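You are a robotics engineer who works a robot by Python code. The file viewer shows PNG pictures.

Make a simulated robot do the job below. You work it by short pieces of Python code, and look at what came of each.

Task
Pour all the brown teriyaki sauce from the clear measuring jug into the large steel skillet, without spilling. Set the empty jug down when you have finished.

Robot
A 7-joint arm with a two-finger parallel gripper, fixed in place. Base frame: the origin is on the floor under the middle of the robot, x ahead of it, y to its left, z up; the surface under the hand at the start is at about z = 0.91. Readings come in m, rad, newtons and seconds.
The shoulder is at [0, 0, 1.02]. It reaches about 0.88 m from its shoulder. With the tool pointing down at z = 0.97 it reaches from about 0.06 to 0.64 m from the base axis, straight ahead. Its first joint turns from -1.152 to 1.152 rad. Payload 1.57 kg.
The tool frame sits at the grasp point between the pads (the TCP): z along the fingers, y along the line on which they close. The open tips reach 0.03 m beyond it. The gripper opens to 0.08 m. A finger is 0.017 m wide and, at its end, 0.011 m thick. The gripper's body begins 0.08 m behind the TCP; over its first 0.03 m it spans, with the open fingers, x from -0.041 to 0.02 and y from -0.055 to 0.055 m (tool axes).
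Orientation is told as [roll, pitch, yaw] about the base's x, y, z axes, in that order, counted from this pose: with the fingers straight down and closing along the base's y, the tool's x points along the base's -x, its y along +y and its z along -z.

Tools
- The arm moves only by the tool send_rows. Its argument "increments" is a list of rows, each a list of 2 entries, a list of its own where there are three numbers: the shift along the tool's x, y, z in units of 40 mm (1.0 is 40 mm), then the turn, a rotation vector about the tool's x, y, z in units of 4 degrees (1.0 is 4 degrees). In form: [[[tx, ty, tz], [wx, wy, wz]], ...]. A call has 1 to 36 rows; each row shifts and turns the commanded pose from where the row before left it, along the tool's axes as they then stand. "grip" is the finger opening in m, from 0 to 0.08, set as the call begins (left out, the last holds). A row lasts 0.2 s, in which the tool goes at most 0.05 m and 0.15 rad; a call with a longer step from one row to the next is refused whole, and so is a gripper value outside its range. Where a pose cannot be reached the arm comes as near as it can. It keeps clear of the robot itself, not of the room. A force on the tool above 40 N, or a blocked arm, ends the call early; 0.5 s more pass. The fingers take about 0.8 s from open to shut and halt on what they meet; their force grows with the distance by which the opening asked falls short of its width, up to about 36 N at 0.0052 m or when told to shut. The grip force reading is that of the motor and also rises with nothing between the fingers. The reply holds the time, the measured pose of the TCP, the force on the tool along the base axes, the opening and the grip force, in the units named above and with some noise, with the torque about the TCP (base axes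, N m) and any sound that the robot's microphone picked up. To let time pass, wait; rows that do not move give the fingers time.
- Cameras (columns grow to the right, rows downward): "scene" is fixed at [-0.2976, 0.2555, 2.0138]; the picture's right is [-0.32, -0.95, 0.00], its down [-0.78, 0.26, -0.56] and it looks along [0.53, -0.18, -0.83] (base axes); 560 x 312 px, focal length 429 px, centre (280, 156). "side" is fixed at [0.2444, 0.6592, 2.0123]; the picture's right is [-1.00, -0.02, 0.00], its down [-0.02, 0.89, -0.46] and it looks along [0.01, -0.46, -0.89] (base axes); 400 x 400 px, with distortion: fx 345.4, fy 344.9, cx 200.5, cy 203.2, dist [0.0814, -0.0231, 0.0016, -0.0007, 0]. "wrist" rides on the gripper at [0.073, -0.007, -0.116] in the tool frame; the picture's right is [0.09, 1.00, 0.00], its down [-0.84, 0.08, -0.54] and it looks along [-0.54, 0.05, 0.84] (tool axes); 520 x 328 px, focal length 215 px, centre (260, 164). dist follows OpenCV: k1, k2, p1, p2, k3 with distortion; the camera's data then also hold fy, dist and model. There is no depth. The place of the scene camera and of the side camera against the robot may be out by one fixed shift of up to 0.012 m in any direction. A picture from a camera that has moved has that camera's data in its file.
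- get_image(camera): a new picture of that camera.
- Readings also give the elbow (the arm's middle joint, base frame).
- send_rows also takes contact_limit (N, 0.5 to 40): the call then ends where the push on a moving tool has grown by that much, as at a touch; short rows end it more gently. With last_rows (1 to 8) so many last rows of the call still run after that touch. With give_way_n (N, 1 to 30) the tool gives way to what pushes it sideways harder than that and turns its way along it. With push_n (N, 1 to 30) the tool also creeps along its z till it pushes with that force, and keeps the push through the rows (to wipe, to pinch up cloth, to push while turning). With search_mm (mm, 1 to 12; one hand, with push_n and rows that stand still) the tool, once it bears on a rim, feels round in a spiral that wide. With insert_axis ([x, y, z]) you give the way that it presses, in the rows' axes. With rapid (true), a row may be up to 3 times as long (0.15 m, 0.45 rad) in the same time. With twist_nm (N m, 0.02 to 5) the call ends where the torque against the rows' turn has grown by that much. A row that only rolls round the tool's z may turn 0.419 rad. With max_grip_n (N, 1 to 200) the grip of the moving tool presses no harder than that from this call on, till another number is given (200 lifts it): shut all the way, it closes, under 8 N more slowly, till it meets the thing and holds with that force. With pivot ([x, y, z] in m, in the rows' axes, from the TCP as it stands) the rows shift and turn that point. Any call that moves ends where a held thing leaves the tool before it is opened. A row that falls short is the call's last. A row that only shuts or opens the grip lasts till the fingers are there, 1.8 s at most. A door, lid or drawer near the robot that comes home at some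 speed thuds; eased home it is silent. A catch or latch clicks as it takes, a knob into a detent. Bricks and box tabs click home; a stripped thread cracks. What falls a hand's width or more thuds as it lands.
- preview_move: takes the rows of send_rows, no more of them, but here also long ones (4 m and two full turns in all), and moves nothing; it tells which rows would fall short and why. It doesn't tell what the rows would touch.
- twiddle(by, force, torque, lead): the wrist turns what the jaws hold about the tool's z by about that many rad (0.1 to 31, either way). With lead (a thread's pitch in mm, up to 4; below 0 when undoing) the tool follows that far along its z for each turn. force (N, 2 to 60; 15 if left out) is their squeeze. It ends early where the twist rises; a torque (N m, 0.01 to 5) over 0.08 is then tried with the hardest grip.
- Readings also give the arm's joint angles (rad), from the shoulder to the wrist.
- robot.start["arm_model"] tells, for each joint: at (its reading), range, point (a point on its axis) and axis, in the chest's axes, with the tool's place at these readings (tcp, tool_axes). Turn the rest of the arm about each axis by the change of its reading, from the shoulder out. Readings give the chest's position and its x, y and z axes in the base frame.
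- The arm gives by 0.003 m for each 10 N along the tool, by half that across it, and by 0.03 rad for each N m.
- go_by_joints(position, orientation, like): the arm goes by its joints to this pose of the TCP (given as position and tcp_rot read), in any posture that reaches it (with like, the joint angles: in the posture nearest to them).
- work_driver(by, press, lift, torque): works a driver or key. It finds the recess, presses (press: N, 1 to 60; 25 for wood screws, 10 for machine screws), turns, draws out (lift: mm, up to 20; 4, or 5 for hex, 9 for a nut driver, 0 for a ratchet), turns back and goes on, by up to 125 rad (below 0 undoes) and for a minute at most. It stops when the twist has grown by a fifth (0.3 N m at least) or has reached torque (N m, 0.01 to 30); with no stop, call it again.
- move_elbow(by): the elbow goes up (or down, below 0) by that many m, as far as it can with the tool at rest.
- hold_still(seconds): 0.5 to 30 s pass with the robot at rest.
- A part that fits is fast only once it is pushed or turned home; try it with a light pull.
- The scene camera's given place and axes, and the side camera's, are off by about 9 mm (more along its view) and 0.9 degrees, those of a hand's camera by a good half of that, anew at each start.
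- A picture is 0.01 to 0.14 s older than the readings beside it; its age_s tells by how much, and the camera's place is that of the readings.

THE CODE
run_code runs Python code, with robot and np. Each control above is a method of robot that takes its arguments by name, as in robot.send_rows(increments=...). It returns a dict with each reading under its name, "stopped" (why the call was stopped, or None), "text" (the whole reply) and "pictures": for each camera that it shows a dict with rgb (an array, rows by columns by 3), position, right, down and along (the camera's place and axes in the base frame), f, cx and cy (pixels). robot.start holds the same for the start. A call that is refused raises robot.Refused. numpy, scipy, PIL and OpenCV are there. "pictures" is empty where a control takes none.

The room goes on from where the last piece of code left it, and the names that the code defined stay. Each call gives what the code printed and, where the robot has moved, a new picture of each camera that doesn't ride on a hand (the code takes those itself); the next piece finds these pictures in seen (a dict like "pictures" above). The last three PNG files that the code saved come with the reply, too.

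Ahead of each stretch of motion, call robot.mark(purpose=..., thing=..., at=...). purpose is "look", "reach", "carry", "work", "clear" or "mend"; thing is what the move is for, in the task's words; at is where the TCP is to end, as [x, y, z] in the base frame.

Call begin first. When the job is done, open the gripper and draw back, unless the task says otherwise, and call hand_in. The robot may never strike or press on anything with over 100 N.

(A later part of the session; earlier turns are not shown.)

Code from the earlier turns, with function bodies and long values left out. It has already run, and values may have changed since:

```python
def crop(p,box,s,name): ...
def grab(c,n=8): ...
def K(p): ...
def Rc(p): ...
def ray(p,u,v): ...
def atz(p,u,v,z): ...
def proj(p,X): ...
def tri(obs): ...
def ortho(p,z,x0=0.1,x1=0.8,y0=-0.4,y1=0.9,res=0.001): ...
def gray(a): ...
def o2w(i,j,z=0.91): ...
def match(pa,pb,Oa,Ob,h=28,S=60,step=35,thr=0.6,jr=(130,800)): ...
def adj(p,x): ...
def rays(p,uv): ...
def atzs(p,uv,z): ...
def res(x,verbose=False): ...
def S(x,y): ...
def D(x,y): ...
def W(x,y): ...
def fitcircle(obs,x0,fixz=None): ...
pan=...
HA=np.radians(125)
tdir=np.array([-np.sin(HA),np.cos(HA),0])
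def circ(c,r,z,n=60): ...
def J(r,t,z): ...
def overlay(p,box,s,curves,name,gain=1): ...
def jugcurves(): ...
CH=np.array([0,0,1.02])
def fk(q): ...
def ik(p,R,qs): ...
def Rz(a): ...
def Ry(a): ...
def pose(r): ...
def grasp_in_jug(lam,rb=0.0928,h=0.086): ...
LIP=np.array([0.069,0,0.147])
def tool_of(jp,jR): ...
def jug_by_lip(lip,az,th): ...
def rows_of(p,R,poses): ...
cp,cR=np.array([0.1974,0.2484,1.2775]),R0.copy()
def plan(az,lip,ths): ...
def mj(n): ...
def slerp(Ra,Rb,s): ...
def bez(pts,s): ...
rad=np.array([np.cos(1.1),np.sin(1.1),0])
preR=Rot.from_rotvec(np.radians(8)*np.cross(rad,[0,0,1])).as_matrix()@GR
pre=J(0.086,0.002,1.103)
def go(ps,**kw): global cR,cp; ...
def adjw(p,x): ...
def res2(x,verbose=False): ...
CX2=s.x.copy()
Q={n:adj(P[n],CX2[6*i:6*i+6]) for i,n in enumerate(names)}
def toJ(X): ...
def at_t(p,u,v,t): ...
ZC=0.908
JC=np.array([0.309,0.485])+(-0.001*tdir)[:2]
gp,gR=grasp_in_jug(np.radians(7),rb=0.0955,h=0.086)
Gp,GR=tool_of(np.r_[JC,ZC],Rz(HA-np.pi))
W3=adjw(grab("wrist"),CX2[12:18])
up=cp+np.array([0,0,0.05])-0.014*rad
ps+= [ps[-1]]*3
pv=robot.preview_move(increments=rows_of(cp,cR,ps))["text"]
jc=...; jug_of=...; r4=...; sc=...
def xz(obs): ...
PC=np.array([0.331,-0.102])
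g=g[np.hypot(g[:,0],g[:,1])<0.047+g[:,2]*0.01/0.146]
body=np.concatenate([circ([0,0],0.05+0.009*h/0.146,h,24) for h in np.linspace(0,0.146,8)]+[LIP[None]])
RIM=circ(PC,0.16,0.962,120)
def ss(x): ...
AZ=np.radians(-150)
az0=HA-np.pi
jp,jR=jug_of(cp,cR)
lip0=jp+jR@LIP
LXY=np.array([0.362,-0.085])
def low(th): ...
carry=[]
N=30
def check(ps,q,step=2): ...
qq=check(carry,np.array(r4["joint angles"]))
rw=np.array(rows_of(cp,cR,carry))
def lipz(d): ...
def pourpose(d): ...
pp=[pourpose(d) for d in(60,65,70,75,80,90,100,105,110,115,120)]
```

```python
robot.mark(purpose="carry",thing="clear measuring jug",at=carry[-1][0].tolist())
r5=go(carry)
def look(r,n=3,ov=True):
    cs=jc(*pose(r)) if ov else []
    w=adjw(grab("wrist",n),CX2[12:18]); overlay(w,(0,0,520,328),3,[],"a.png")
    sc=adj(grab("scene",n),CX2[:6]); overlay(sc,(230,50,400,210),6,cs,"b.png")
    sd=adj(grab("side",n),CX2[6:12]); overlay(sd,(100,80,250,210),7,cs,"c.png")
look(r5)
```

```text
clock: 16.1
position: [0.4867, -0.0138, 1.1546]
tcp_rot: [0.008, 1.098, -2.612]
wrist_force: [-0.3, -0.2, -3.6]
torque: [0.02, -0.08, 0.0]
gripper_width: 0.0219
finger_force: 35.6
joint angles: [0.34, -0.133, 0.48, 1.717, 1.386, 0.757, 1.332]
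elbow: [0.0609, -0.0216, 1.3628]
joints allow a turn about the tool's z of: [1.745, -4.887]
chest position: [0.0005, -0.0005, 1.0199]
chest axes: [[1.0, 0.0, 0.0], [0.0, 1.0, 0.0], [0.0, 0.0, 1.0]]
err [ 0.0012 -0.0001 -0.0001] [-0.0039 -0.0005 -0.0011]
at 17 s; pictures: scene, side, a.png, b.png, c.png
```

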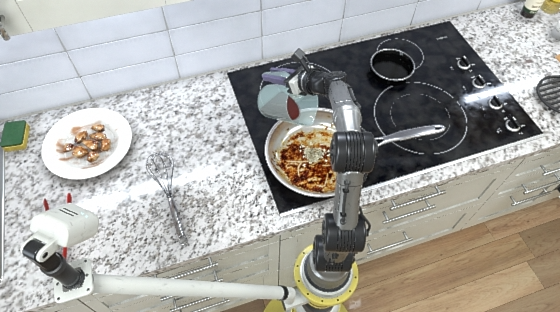

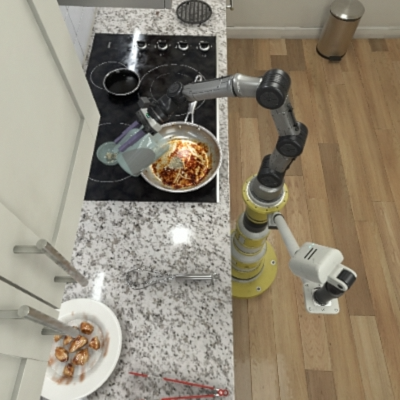

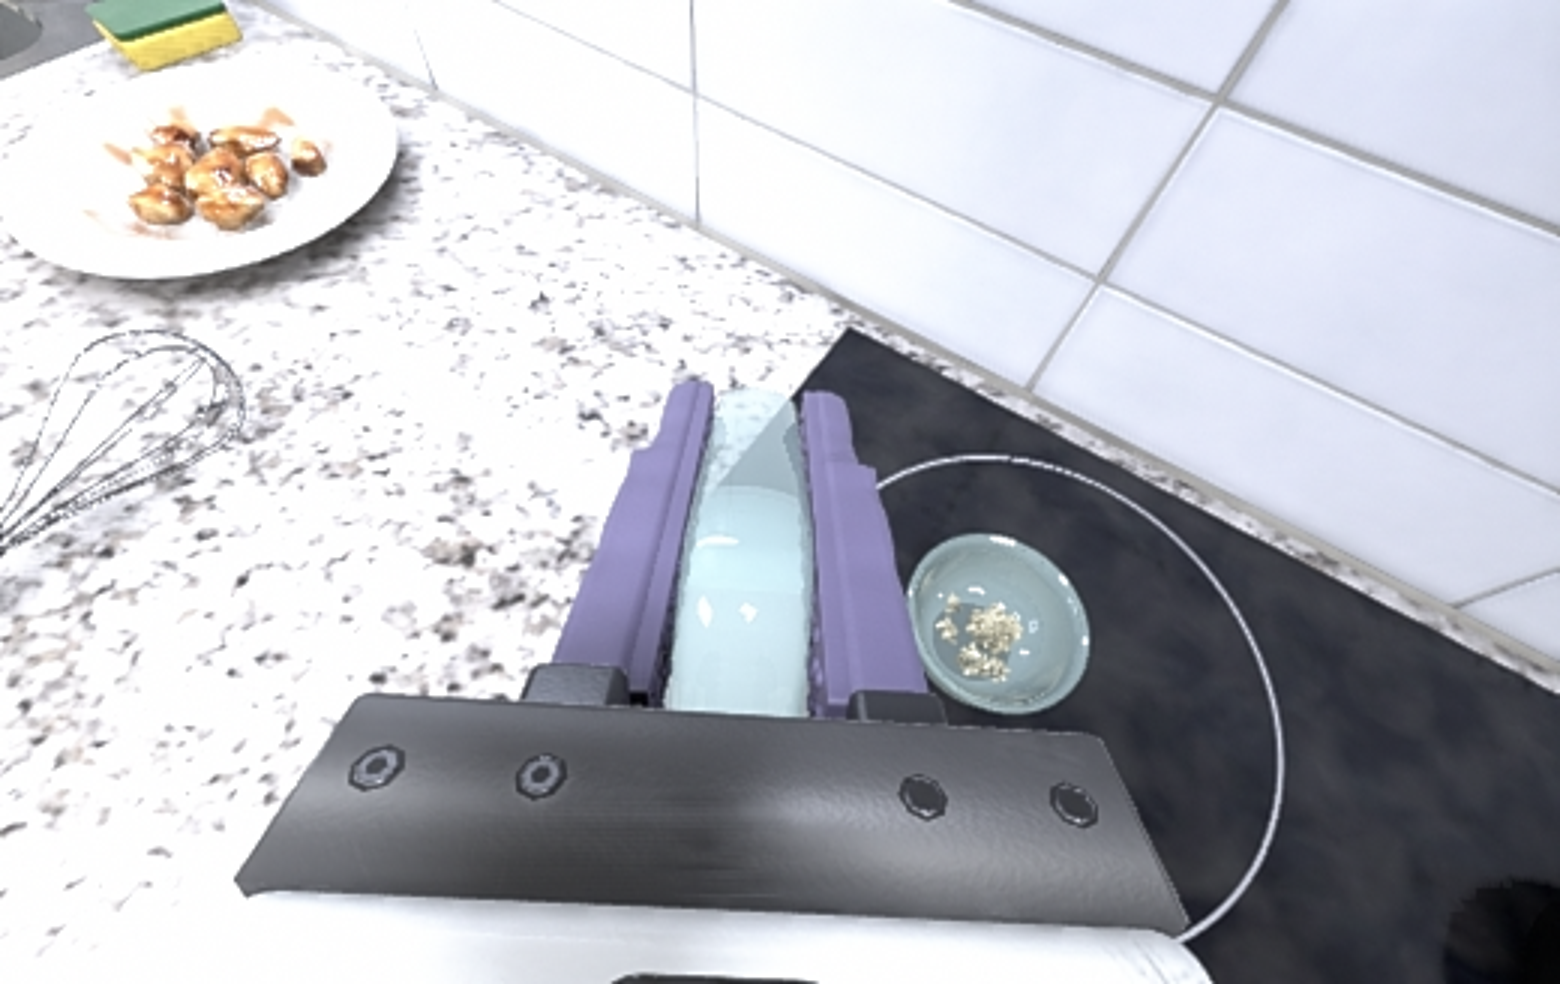

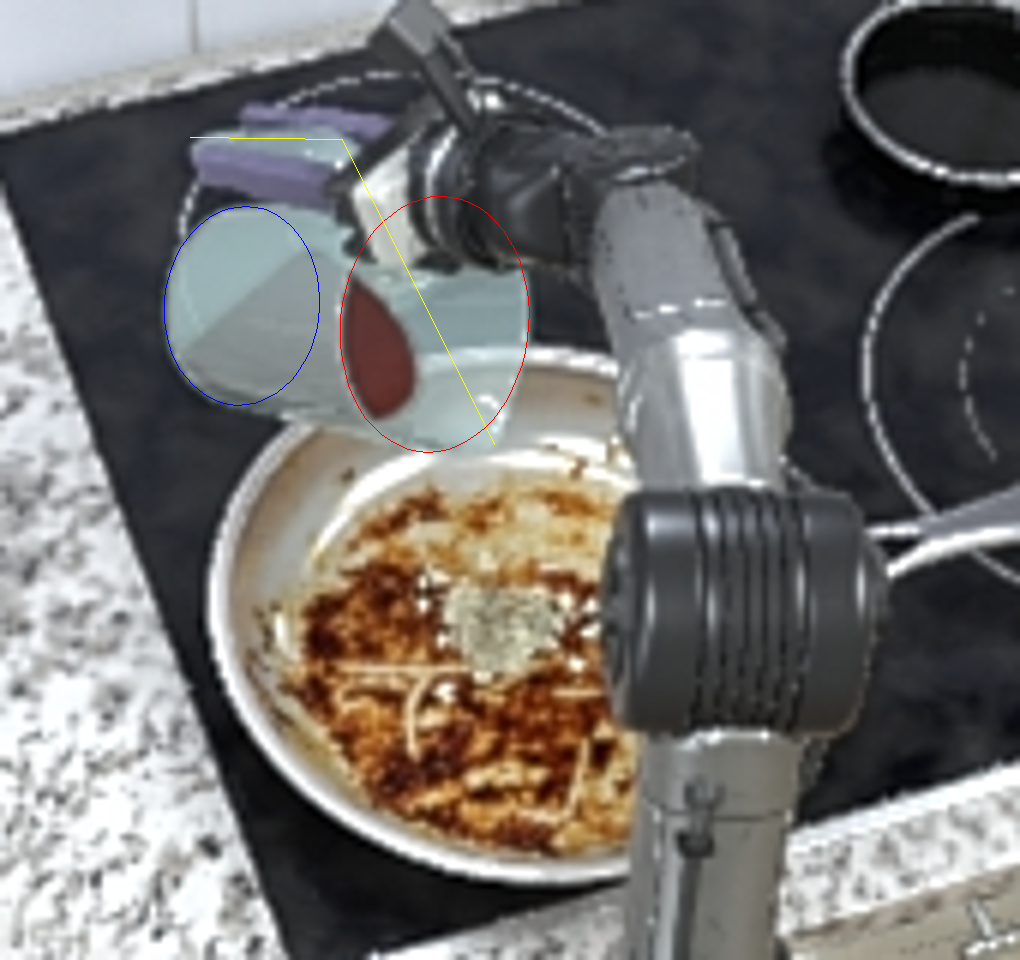

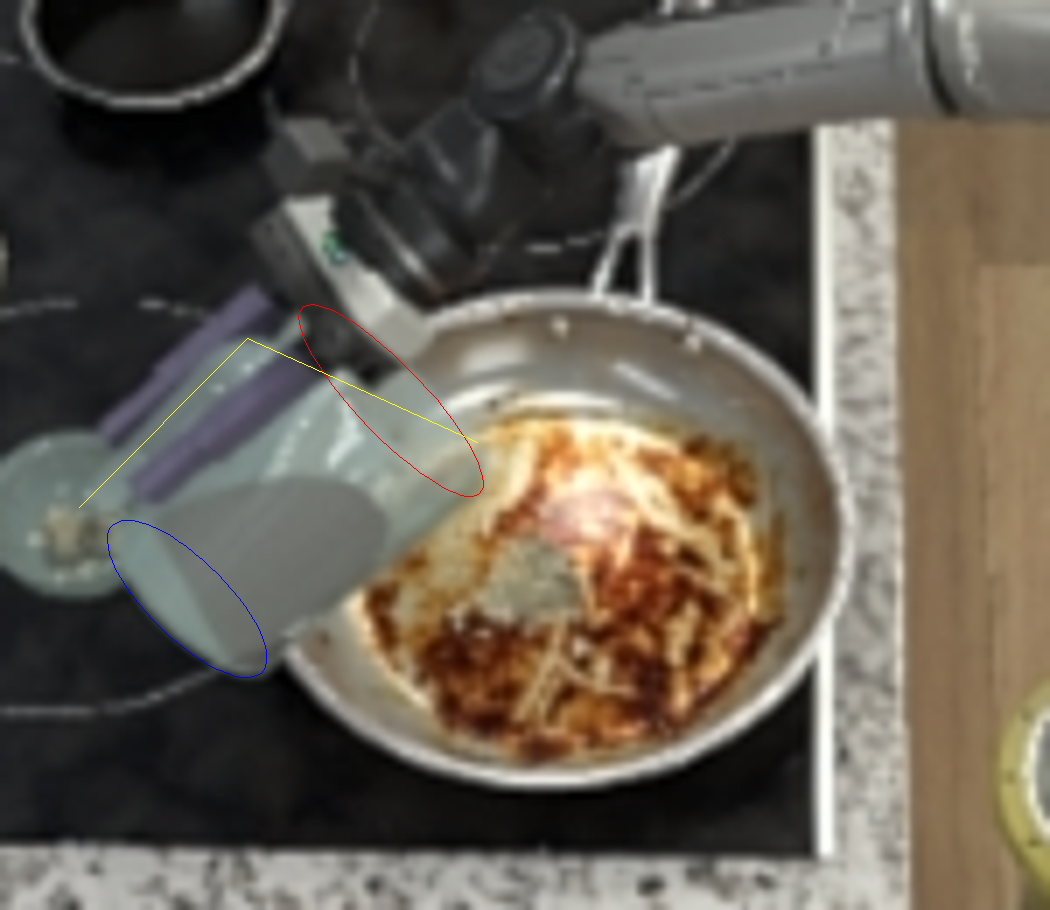

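```python
inc=np.r_[1,1.8,2,2,1.6,1.1,np.full(20,0.55),np.linspace(0.6,1.1,10)]
ang=56+np.cumsum(inc); print(ang[-1])
ps=[pourpose(d) for d in ang]
pv=robot.preview_move(increments=rows_of(cp,cR,ps))["text"]; print(pv)
if pv.startswith("every"):
    robot.mark(purpose="work",thing="brown teriyaki sauce",at=ps[-1][0].tolist())
    r6=go(ps); look(r6,1,False)
```

```text
85.00000000000001
every row is in reach
clock: 24.9
position: [0.4256, -0.0476, 1.1512]
tcp_rot: [3.13, 1.536, 0.507]
wrist_force: [-0.6, -0.2, -2.7]
torque: [-0.02, -0.03, -0.01]
gripper_width: 0.0219
finger_force: 36.1
joint angles: [0.593, -0.29, 0.838, 1.866, 1.948, 1.3, 0.667]
elbow: [0.0569, -0.0359, 1.3404]
joints allow a turn about the tool's z of: [2.443, -4.014]
chest position: [0.0005, -0.0005, 1.0199]
chest axes: [[1.0, 0.0, 0.0], [0.0, 1.0, 0.0], [0.0, 0.0, 1.0]]
err [-0.0014 -0.0002  0.    ] [-0.0004 -0.0001 -0.005 ]
at 27 s; pictures: scene, side, a.png, b.png, c.png
```

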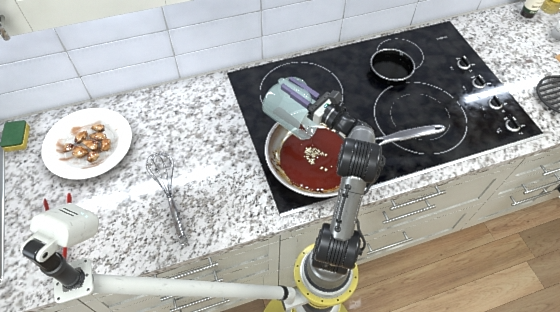

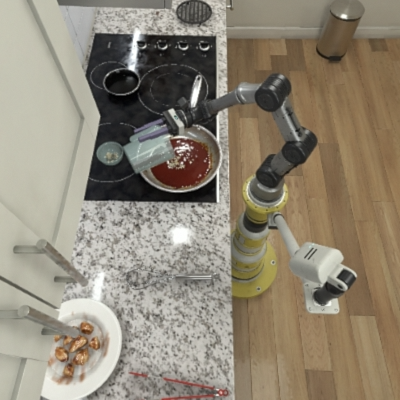

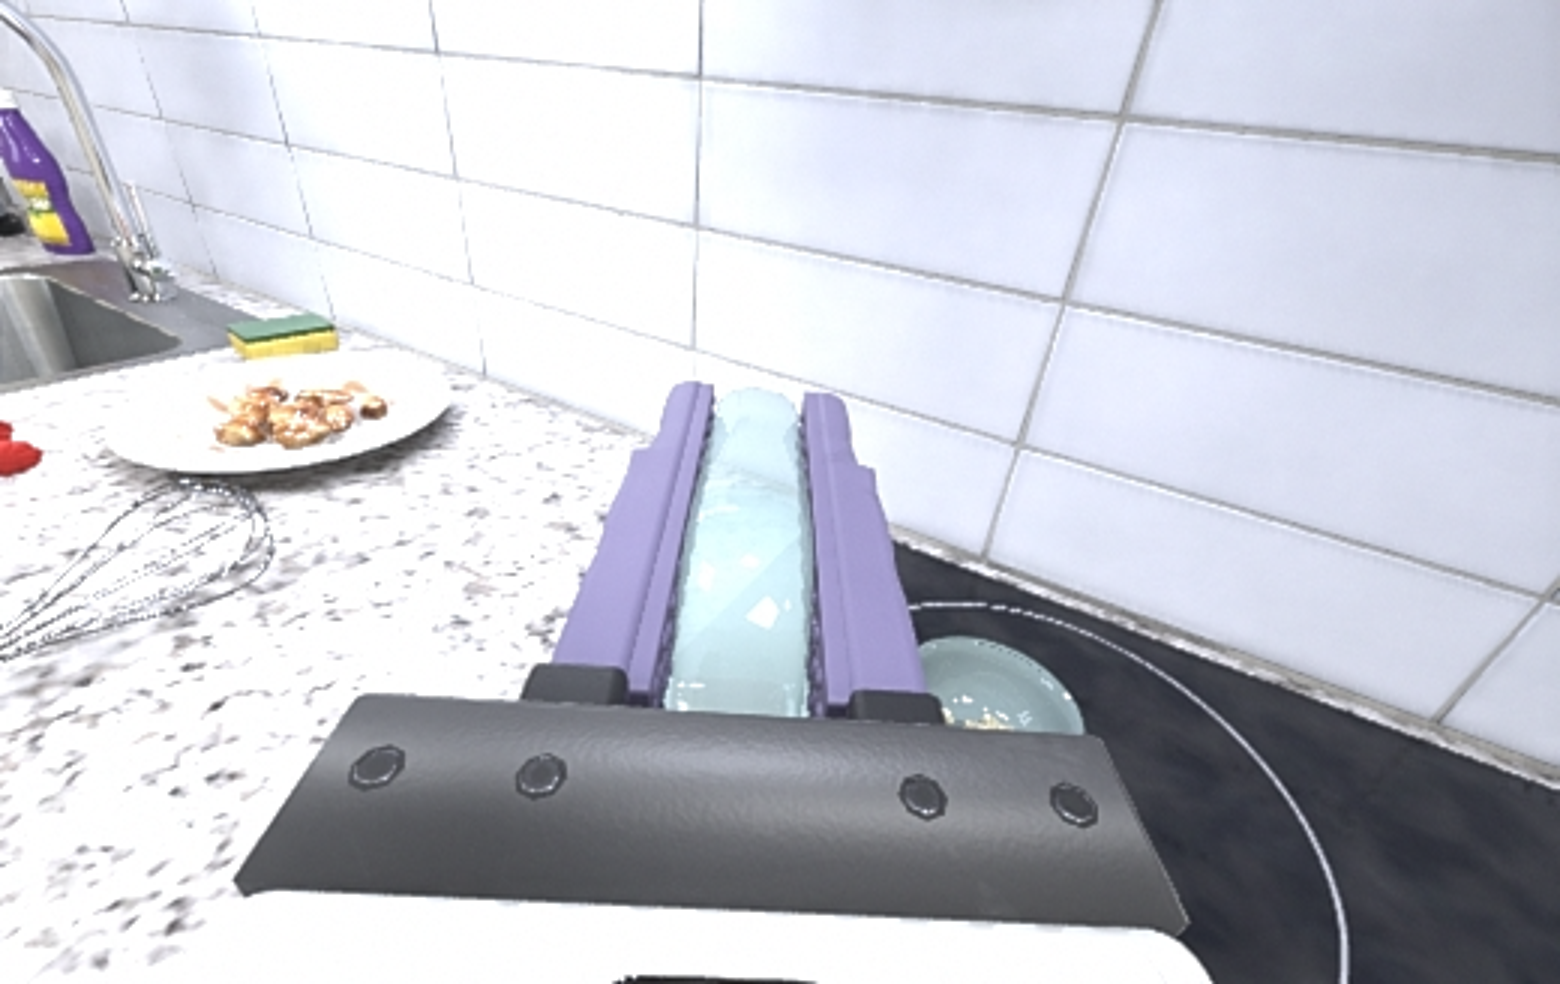

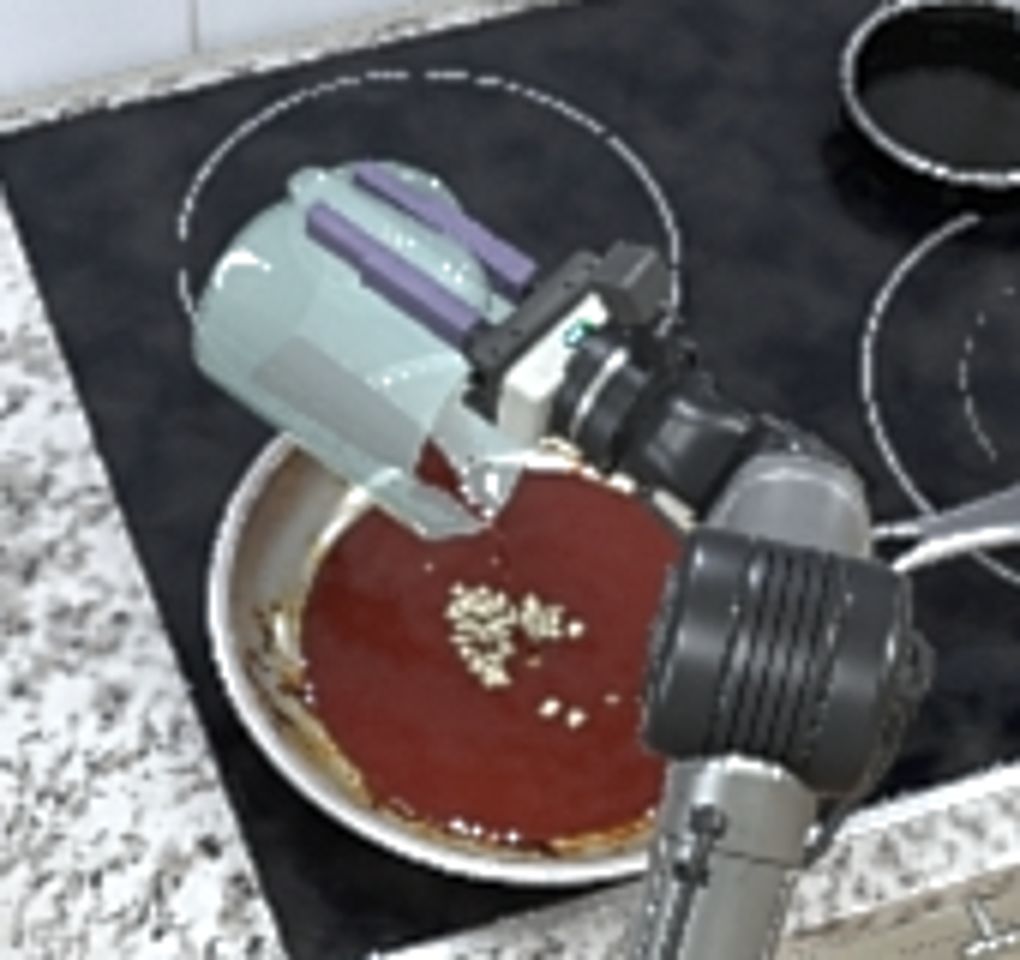

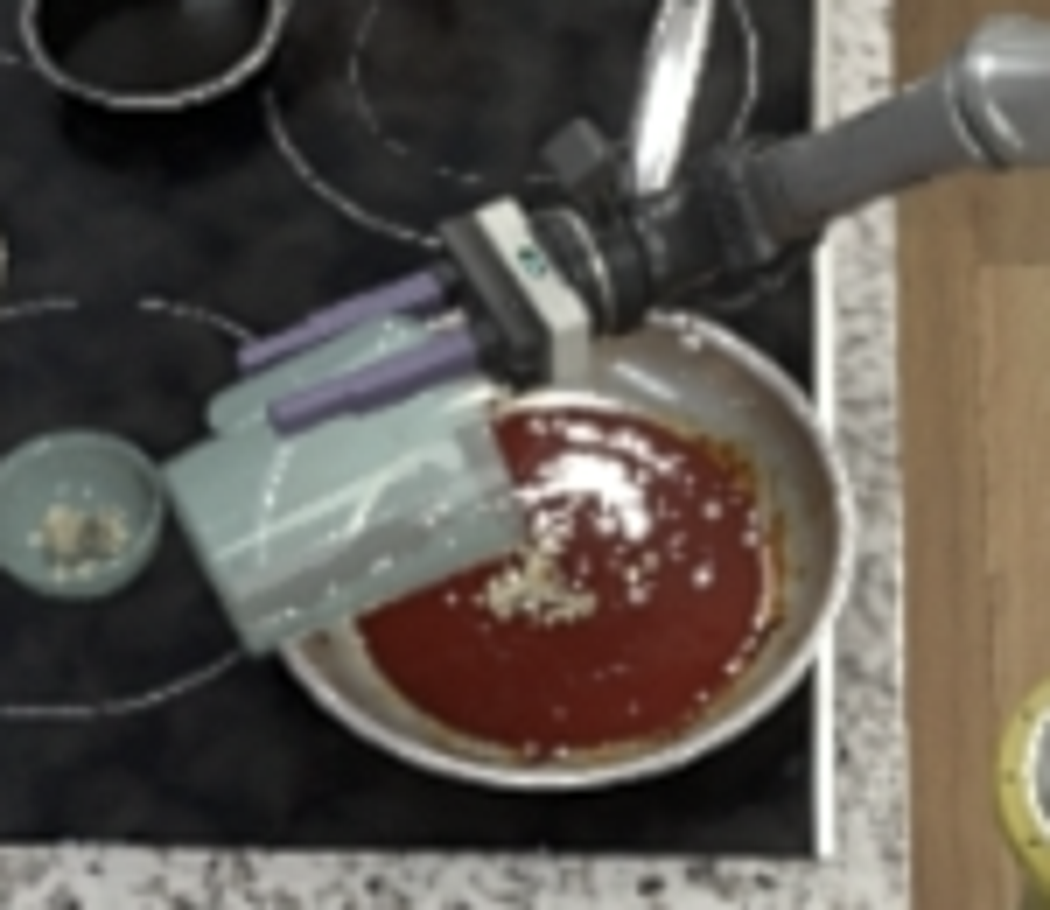

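```python
ps=[pourpose(85+30*s) for s in mj(18)]
ps+=[ps[-1]]*12
pv=robot.preview_move(increments=rows_of(cp,cR,ps))["text"]; print(pv)
if pv.startswith("every"):
    robot.mark(purpose="work",thing="brown teriyaki sauce",at=ps[-1][0].tolist())
    r7=go(ps); look(r7,1,False)
```

```text
every row is in reach
clock: 36.0
position: [0.3494, -0.0926, 1.1763]
tcp_rot: [3.136, 1.013, 0.52]
wrist_force: [0.2, 0.1, -1.6]
mean force: [-0.09, 0.12, -1.63]
torque: [-0.06, 0.09, 0.03]
gripper_width: 0.0218
finger_force: 35.9
joint angles: [0.784, -0.241, 1.047, 1.874, 2.056, 1.957, 0.478]
elbow: [0.0767, -0.0755, 1.3061]
joints allow a turn about the tool's z of: [2.618, -3.665]
chest position: [0.0005, -0.0005, 1.0199]
chest axes: [[1.0, 0.0, 0.0], [0.0, 1.0, 0.0], [0.0, 0.0, 1.0]]
err [-0.0003 -0.0005  0.0002] [-0.0029 -0.0009  0.0011]
at 36 s; pictures: scene, side, a.png, b.png, c.png
```

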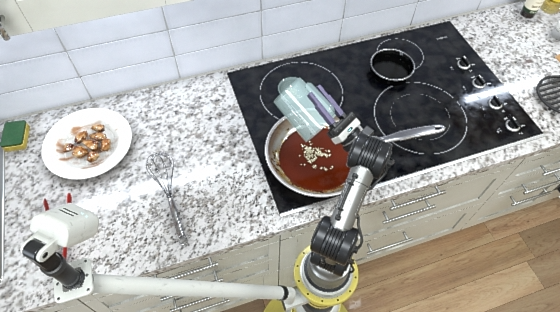

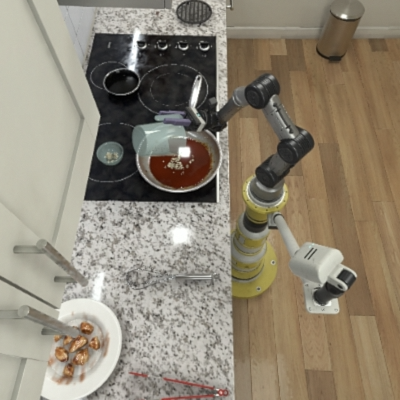

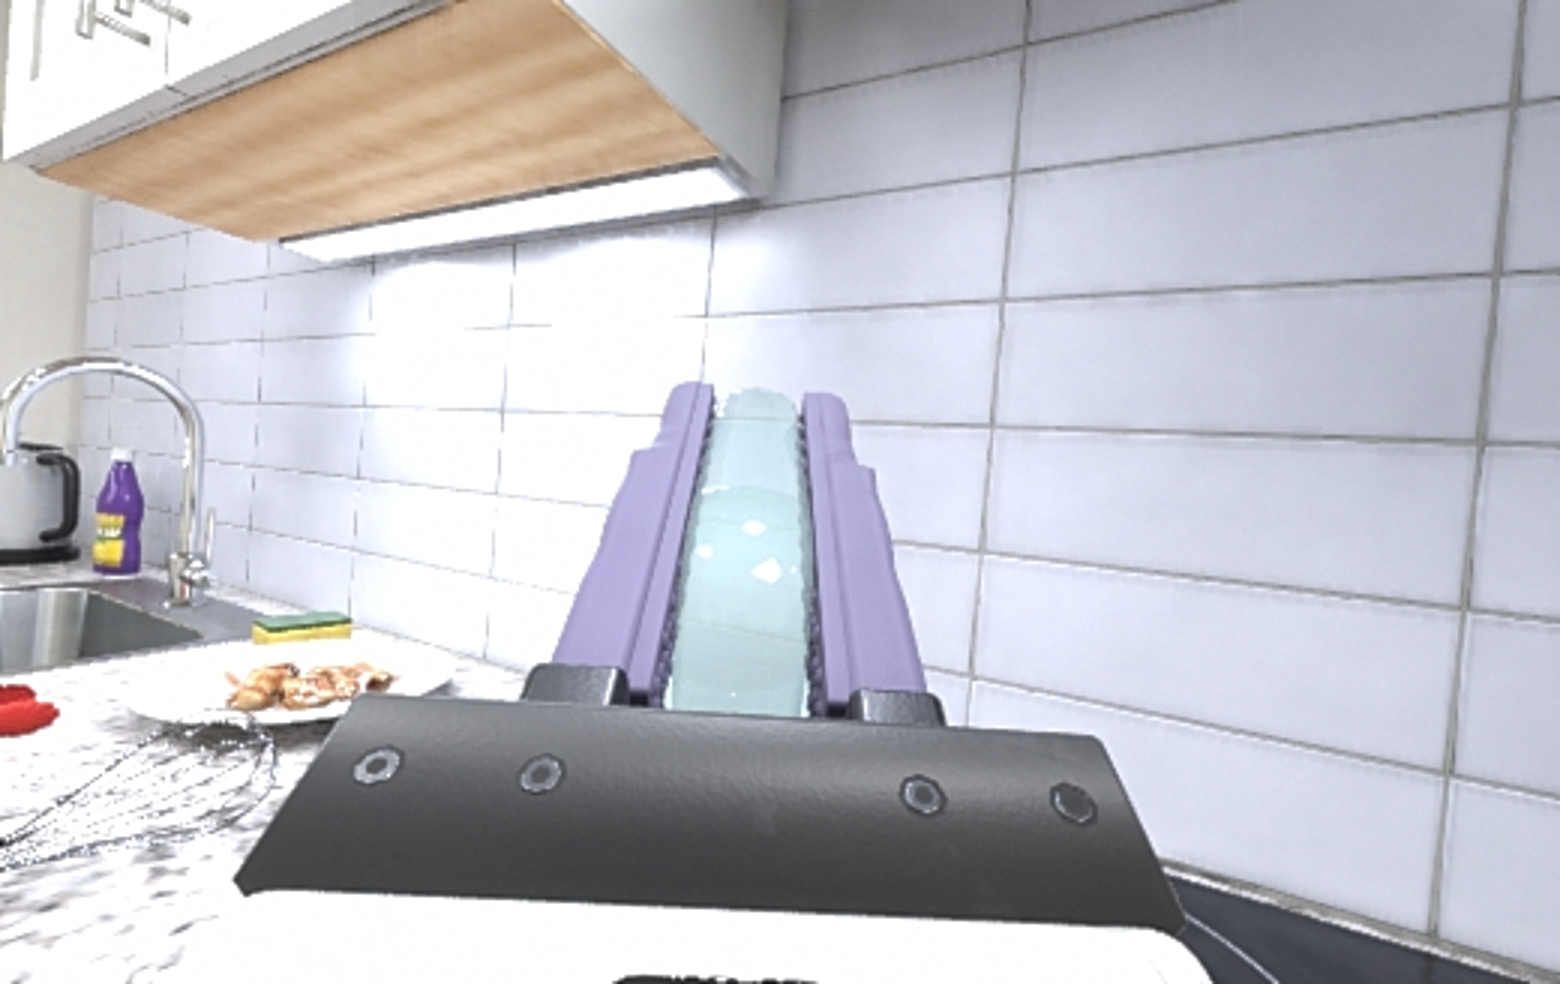

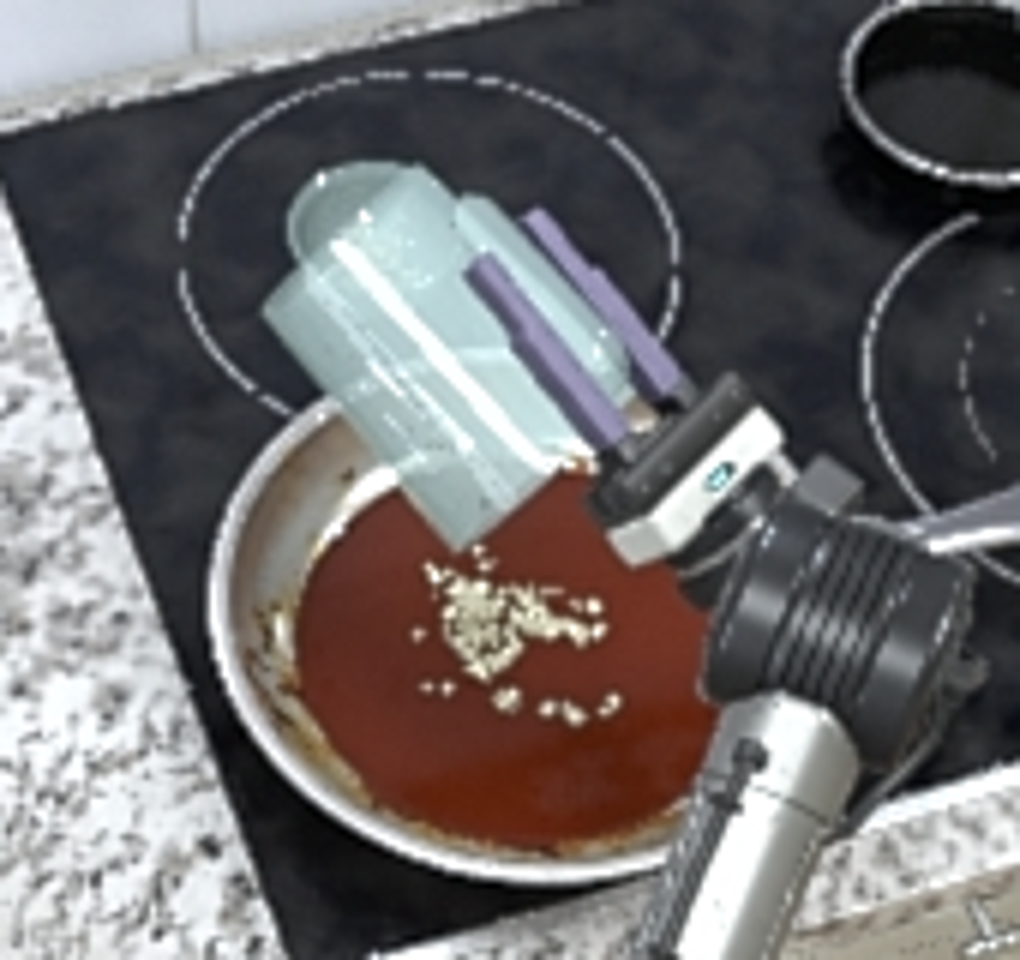

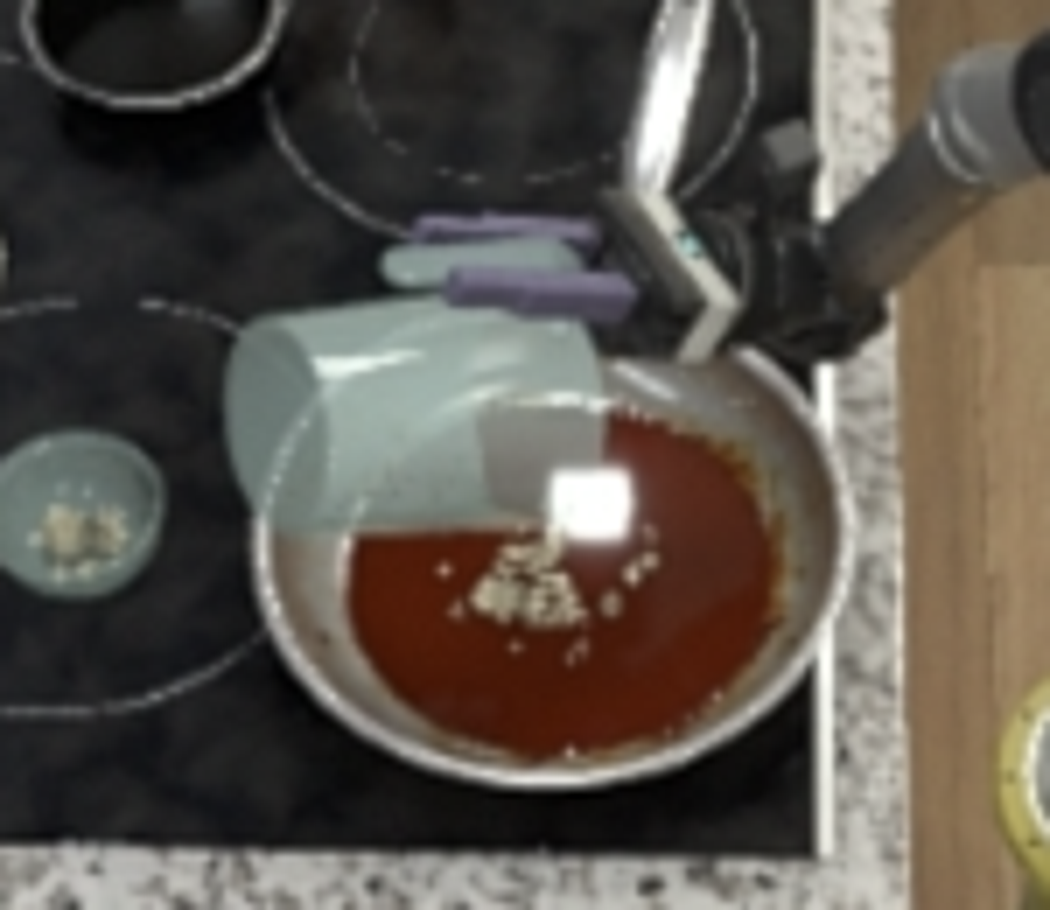

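```python
JD=JC-0.012*rad[:2]
lipE=JD+(Rz(az0)@LIP)[:2]
back=[]
for k in range(36):
    t=(k+1)/36
    d=115*(1-ss(t/0.64)); th=np.radians(d)
    s=ss((t-0.25)/0.70)
    zb=0.986+0.012*ss((t-0.33)/0.2)-(0.998-ZC-0.012)*ss((t-0.76)/0.24)
    z=lipz(d) if d>56 else zb-low(th)
    back.append(tool_of(*jug_by_lip(np.r_[bez([LXY,[0.34,0.17],lipE],s),z],AZ+(az0-AZ)*ss((t-0.3)/0.66),th)))
check(back,np.array(r7["joint angles"]))
rw=np.array(rows_of(cp,cR,back)); mx=np.linalg.norm(rw,axis=2).max(0); print(mx)
pv=robot.preview_move(increments=rw.tolist())["text"]; print(pv)
WH=np.array([[x,0.35,z] for x,z in[(0.2,0.93),(0.25,0.935),(0.3,0.94),(0.35,0.945),(0.4,0.96),(0.45,0.975)]])
gaps=[min(np.linalg.norm((body@jug_of(p,R)[1].T+jug_of(p,R)[0])[:,None]-X,axis=2).min() for p,R in back) for X in(RIM,WH)]; print(gaps)
Dp,DR=tool_of(np.r_[JD,ZC],Rz(az0))
if pv.startswith("every") and mx[0]<1.2 and mx[1]<2.1 and min(gaps)>0.02:
    robot.mark(purpose="carry",thing="empty jug",at=Dp.tolist())
    r8=go(back)
    sc=adj(grab("scene",3),CX2[:6]); overlay(sc,(60,150,200,260),8,jc(*pose(r8)),"a.png")
    sd=adj(grab("side",3),CX2[6:12]); crop(sd,(70,100,250,400),4,"b.png")
```

```text
0 [ 0.78 -0.24  1.04  1.88  2.06  1.94  0.48] 0.0 wr [ 0.188 -0.186  1.061] lip [ 0.362 -0.085  1.001] tilt 114 low 1.001 rimgap 0.103
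2 [ 0.76 -0.26  1.01  1.88  2.04  1.84  0.5 ] 0.0 wr [ 0.193 -0.183  1.074] lip [ 0.362 -0.085  0.997] tilt 110 low 0.997 rimgap 0.092
4 [ 0.71 -0.28  0.95  1.89  2.02  1.66  0.54] 0.0 wr [ 0.204 -0.176  1.095] lip [ 0.362 -0.085  0.991] tilt 101 low 0.991 rimgap 0.07
6 [ 0.63 -0.29  0.87  1.88  1.97  1.4   0.62] 0.0 wr [ 0.226 -0.164  1.129] lip [ 0.362 -0.085  0.99 ] tilt 90 low 0.99 rimgap 0.045
8 [ 0.51 -0.27  0.74  1.83  1.85  1.1   0.8 ] 0.0 wr [ 0.258 -0.145  1.177] lip [ 0.362 -0.085  1.005] tilt 76 low 0.988 rimgap 0.03
10 [ 0.36 -0.19  0.56  1.76  1.57  0.8   1.15] 0.0 wr [ 0.298 -0.112  1.236] lip [ 0.361 -0.076  1.039] tilt 61 low 0.985 rimgap 0.029
12 [ 0.18 -0.06  0.35  1.69  1.06  0.67  1.7 ] 0.0 wr [ 0.342 -0.061  1.283] lip [ 0.359 -0.051  1.074] tilt 46 low 0.987 rimgap 0.028
14 [-0.02  0.07  0.23  1.57  0.57  0.77  2.18] 0.0 wr [0.381 0.007 1.312] lip [ 0.356 -0.012  1.105] tilt 32 low 0.991 rimgap 0.034
16 [-0.22  0.19  0.17  1.45  0.31  0.96  2.43] 0.0 wr [0.406 0.091 1.323] lip [0.353 0.036 1.128] tilt 20 low 0.996 rimgap 0.049
18 [-0.42  0.3   0.14  1.34  0.17  1.12  2.53] 0.0 wr [0.411 0.183 1.319] lip [0.35  0.091 1.14 ] tilt 9 low 0.998 rimgap 0.078
20 [-0.6   0.41  0.11  1.24  0.1   1.24  2.54] 0.0 wr [0.397 0.271 1.308] lip [0.347 0.15  1.144] tilt 3 low 0.998 rimgap 0.121
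22 [-0.75  0.5   0.08  1.14  0.07  1.32  2.49] 0.0 wr [0.37  0.345 1.303] lip [0.345 0.21  1.145] tilt 0 low 0.998 rimgap 0.175
24 [-0.87  0.59  0.05  1.02  0.08  1.38  2.41] 0.0 wr [0.341 0.405 1.303] lip [0.344 0.267 1.145] tilt 0 low 0.998 rimgap 0.231
26 [-0.97  0.7   0.01  0.89  0.09  1.46  2.32] 0.0 wr [0.314 0.454 1.303] lip [0.343 0.32  1.145] tilt 0 low 0.998 rimgap 0.281
28 [-1.03  0.8  -0.02  0.77  0.1   1.52  2.22] 0.0 wr [0.292 0.491 1.296] lip [0.343 0.364 1.138] tilt 0 low 0.991 rimgap 0.321
30 [-1.08  0.85 -0.02  0.73  0.1   1.51  2.14] 0.0 wr [0.277 0.516 1.273] lip [0.344 0.396 1.115] tilt 0 low 0.968 rimgap 0.349
32 [-1.1   0.87  0.01  0.75  0.11  1.45  2.07] 0.0 wr [0.267 0.529 1.247] lip [0.344 0.415 1.089] tilt 0 low 0.942 rimgap 0.363
34 [-1.11  0.86  0.03  0.8   0.11  1.39  2.05] 0.0 wr [0.265 0.531 1.228] lip [0.344 0.418 1.07 ] tilt 0 low 0.923 rimgap 0.364
35 [-1.11  0.86  0.04  0.8   0.11  1.39  2.05] 0.0 wr [0.265 0.531 1.225] lip [0.344 0.418 1.067] tilt 0 low 0.92 rimgap 0.364
[1.0095 1.9146]
every row is in reach
[np.float64(0.028181520346894508), np.float64(0.03973312013764475)]
clock: 43.7
position: [0.2492, 0.5531, 1.0054]
tcp_rot: [0.004, 0.124, -0.965]
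wrist_force: [-0.6, -0.6, -2.2]
torque: [0.11, 0.12, 0.0]
gripper_width: 0.0219
finger_force: 35.9
joint angles: [-1.108, 0.859, 0.031, 0.815, 0.108, 1.375, 2.056]
elbow: [0.1352, 0.2706, 1.2366]
joints allow a turn about the tool's z of: [0.873, -5.061]
chest position: [0.0005, -0.0005, 1.0199]
chest axes: [[1.0, 0.0, 0.0], [0.0, 1.0, 0.0], [0.0, 0.0, 1.0]]
err [-0.0004 -0.     -0.0006] [ 0.0038 -0.0022 -0.0056]
at 44 s; pictures: scene, side, a.png, b.png
```

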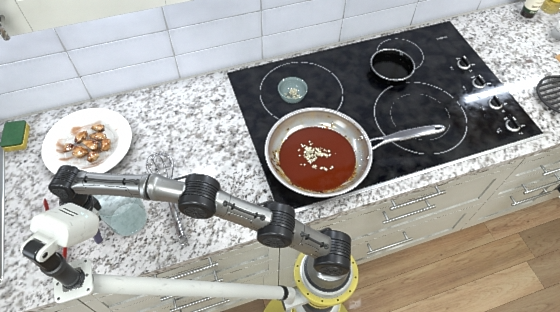

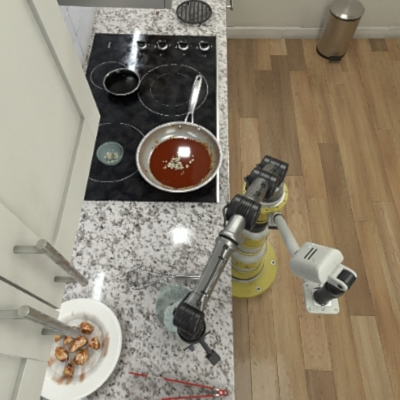

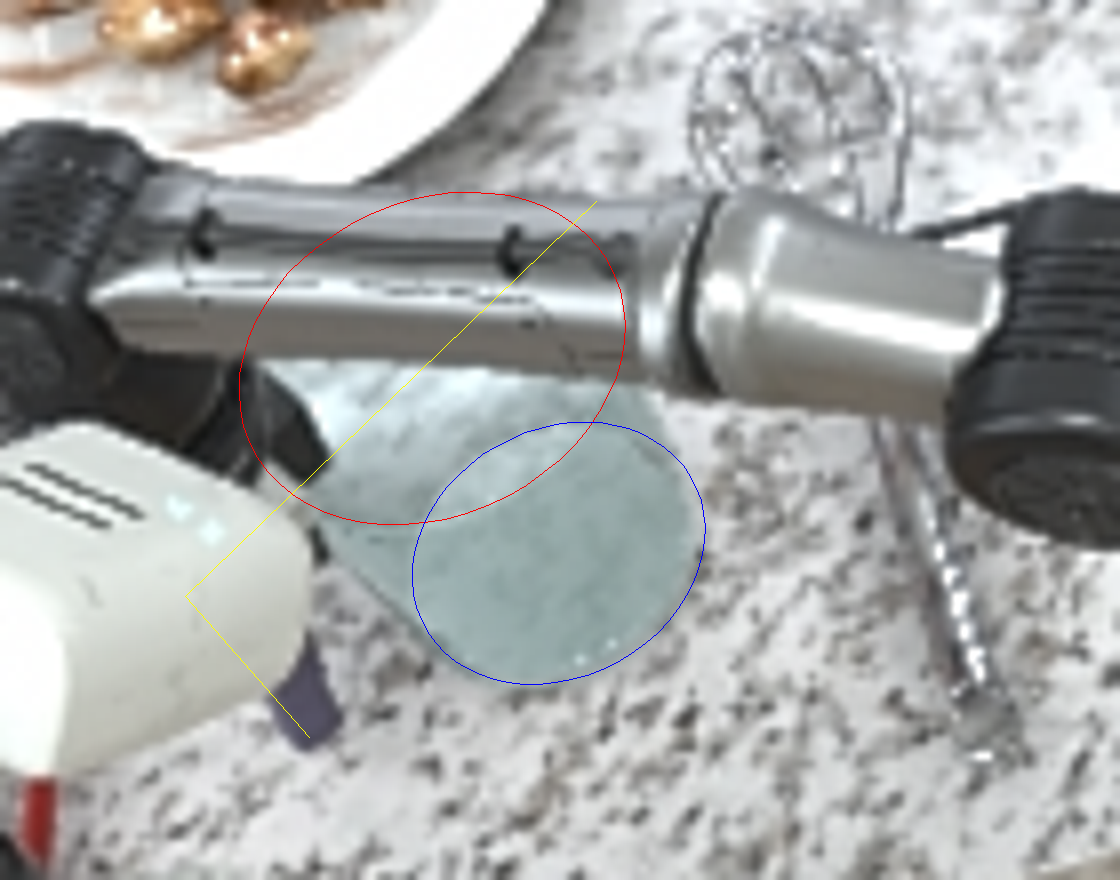

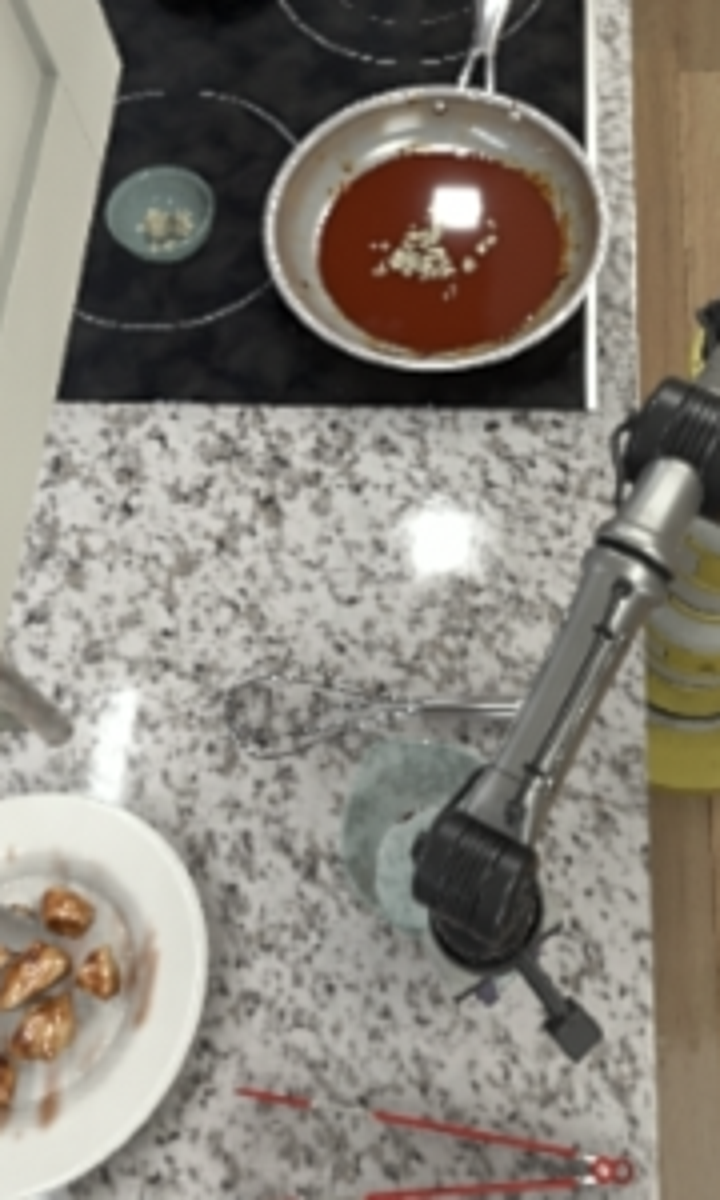

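```python
robot.mark(purpose="carry",thing="empty jug",at=Dp.tolist())
ps=[(cp-[0,0,d],cR) for d in(0.003,0.0065,0.009,0.011,0.0122,0.0132)]
r9=go(ps+[ps[-1]]*2,contact_limit=4)
print(r9["stopped"])
```

```text
clock: 45.5
position: [0.2512, 0.554, 0.9934]
tcp_rot: [0.004, 0.123, -0.965]
wrist_force: [0.3, 0.6, -0.9]
mean force: [-0.04, -0.46, -0.88]
torque: [0.03, 0.07, 0.0]
gripper_width: 0.0219
finger_force: 36.1
joint angles: [-1.108, 0.855, 0.047, 0.836, 0.108, 1.342, 2.053]
elbow: [0.1346, 0.2698, 1.2317]
joints allow a turn about the tool's z of: [0.873, -5.061]
chest position: [0.0005, -0.0005, 1.0199]
chest axes: [[1.0, 0.0, 0.0], [0.0, 1.0, 0.0], [0.0, 0.0, 1.0]]
err [0.0016 0.0009 0.0006] [ 0.0029 -0.0028 -0.0056]
None
at 46 s; pictures: scene, side
```

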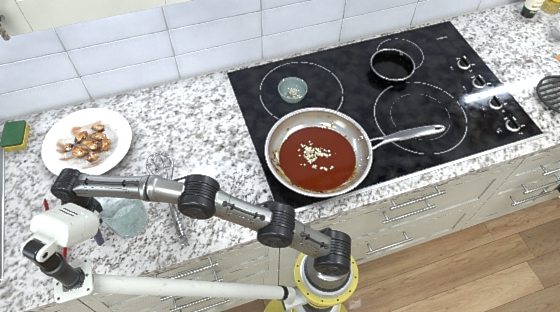

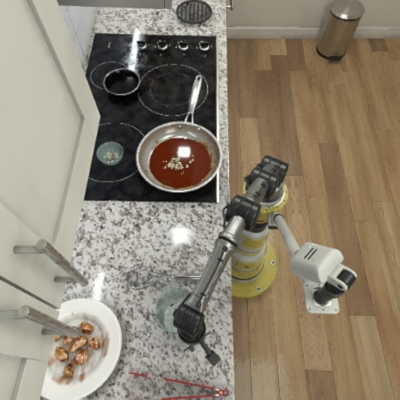

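```python
top=pre-0.012*rad+[0,0,0.004]-0.001*tdir
end=np.array([0.225,0.40,1.21])
dense=[(bez([cp,top],s),slerp(cR,preR,max(0,(s-0.2)/0.8))) for s in np.linspace(0,1,40)]+[(bez([top,top+[0.001,-0.006,0.045],top+[-0.008,-0.07,0.075],end],s),preR) for s in np.linspace(0,1,60)[1:]]
L=np.r_[0,np.cumsum([np.linalg.norm(a[0]-b[0]) for a,b in zip(dense,dense[1:])])]
def at_len(l):
    u=np.interp(l,L,np.arange(len(L))); i=min(int(u),len(L)-2); f=u-i
    return bez([dense[i][0],dense[i+1][0]],f),slerp(dense[i][1],dense[i+1][1],f)
ps=[(cp,cR)]*4+[at_len(s*L[-1]) for s in mj(17)]
q=np.array(r9["joint angles"]); worst=0
for p,R in ps[4:]:
    q,e=ik(p,R,q); pts=fk(q)[2]; d=np.linalg.norm(pts[5]-CH); worst=max(worst,d); print(q.round(3),round(e,4),round(d,3),p+0.03*R[:,2])
pv=robot.preview_move(increments=rows_of(cp,cR,ps))["text"]; print(pv)
if pv.startswith("every") and worst<0.652:
    robot.mark(purpose="clear",thing="empty jug",at=end.tolist())
    r10=go(ps,grip=0.08)
    crop(grab("wrist",3),(0,0,520,328),3,"a.png"); crop(grab("scene",3),(0,0,560,312),3,"b.png"); crop(grab("side",3),(60,20,250,400),4,"c.png")
```

```text
[-1.108  0.856  0.044  0.833  0.11   1.351  2.047] 0.0 0.625 [0.2476 0.5559 0.9656]
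[-1.107  0.857  0.035  0.821  0.109  1.372  2.048] 0.0 0.627 [0.2478 0.5553 0.9732]
[-1.105  0.859  0.018  0.799  0.109  1.407  2.051] 0.0 0.63 [0.2483 0.5544 0.9855]
[-1.104  0.834  0.011  0.805  0.109  1.41   2.049] 0.0 0.63 [0.2491 0.5537 1.0023]
[-1.101  0.806  0.001  0.809  0.109  1.413  2.047] 0.0 0.63 [0.2503 0.5529 1.0229]
[-1.099  0.778 -0.013  0.807  0.109  1.421  2.045] 0.0 0.631 [0.2515 0.552  1.0466]
[-1.096  0.754 -0.031  0.797  0.11   1.434  2.044] 0.0 0.633 [0.2529 0.551  1.0727]
[-1.089  0.748 -0.059  0.76   0.11   1.496  2.044] 0.0 0.638 [0.2529 0.5435 1.0986]
[-1.078  0.693 -0.064  0.798  0.112  1.519  2.035] 0.0 0.635 [0.2506 0.5256 1.1197]
[-1.064  0.615 -0.056  0.875  0.115  1.515  2.021] 0.0 0.627 [0.2469 0.5039 1.1359]
[-1.049  0.536 -0.047  0.956  0.118  1.505  2.005] 0.0 0.617 [0.2427 0.4817 1.1486]
[-1.036  0.466 -0.039  1.028  0.12   1.497  1.99 ] 0.0 0.607 [0.2382 0.4607 1.1587]
[-1.023  0.406 -0.033  1.088  0.123  1.492  1.977] 0.0 0.598 [0.2339 0.4423 1.1667]
[-1.012  0.36  -0.029  1.135  0.125  1.49   1.966] 0.0 0.591 [0.2302 0.4271 1.1728]
[-1.004  0.326 -0.027  1.167  0.126  1.49   1.958] 0.0 0.586 [0.2273 0.4159 1.1772]
[-0.999  0.305 -0.025  1.187  0.127  1.49   1.953] 0.0 0.583 [0.2254 0.409  1.1799]
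[-0.997  0.299 -0.025  1.193  0.128  1.49   1.951] 0.0 0.582 [0.2248 0.4067 1.1808]
every row is in reach
clock: 50.7
position: [0.2254, 0.4013, 1.2085]
tcp_rot: [0.125, 0.189, -0.947]
wrist_force: [-1.3, 0.6, 0.1]
torque: [-0.02, 0.0, -0.01]
gripper_width: 0.0798
finger_force: 0.0
joint angles: [-0.997, 0.291, -0.005, 1.182, 0.129, 1.491, 1.957]
elbow: [0.0724, 0.1104, 1.3643]
joints allow a turn about the tool's z of: [1.047, -4.887]
chest position: [0.0005, -0.0005, 1.0199]
chest axes: [[1.0, 0.0, 0.0], [0.0, 1.0, 0.0], [0.0, 0.0, 1.0]]
err [ 0.0004  0.0013 -0.0015] [ 0.0017  0.0016 -0.0063]
at 51 s; pictures: scene, side, a.png, b.png, c.png
```

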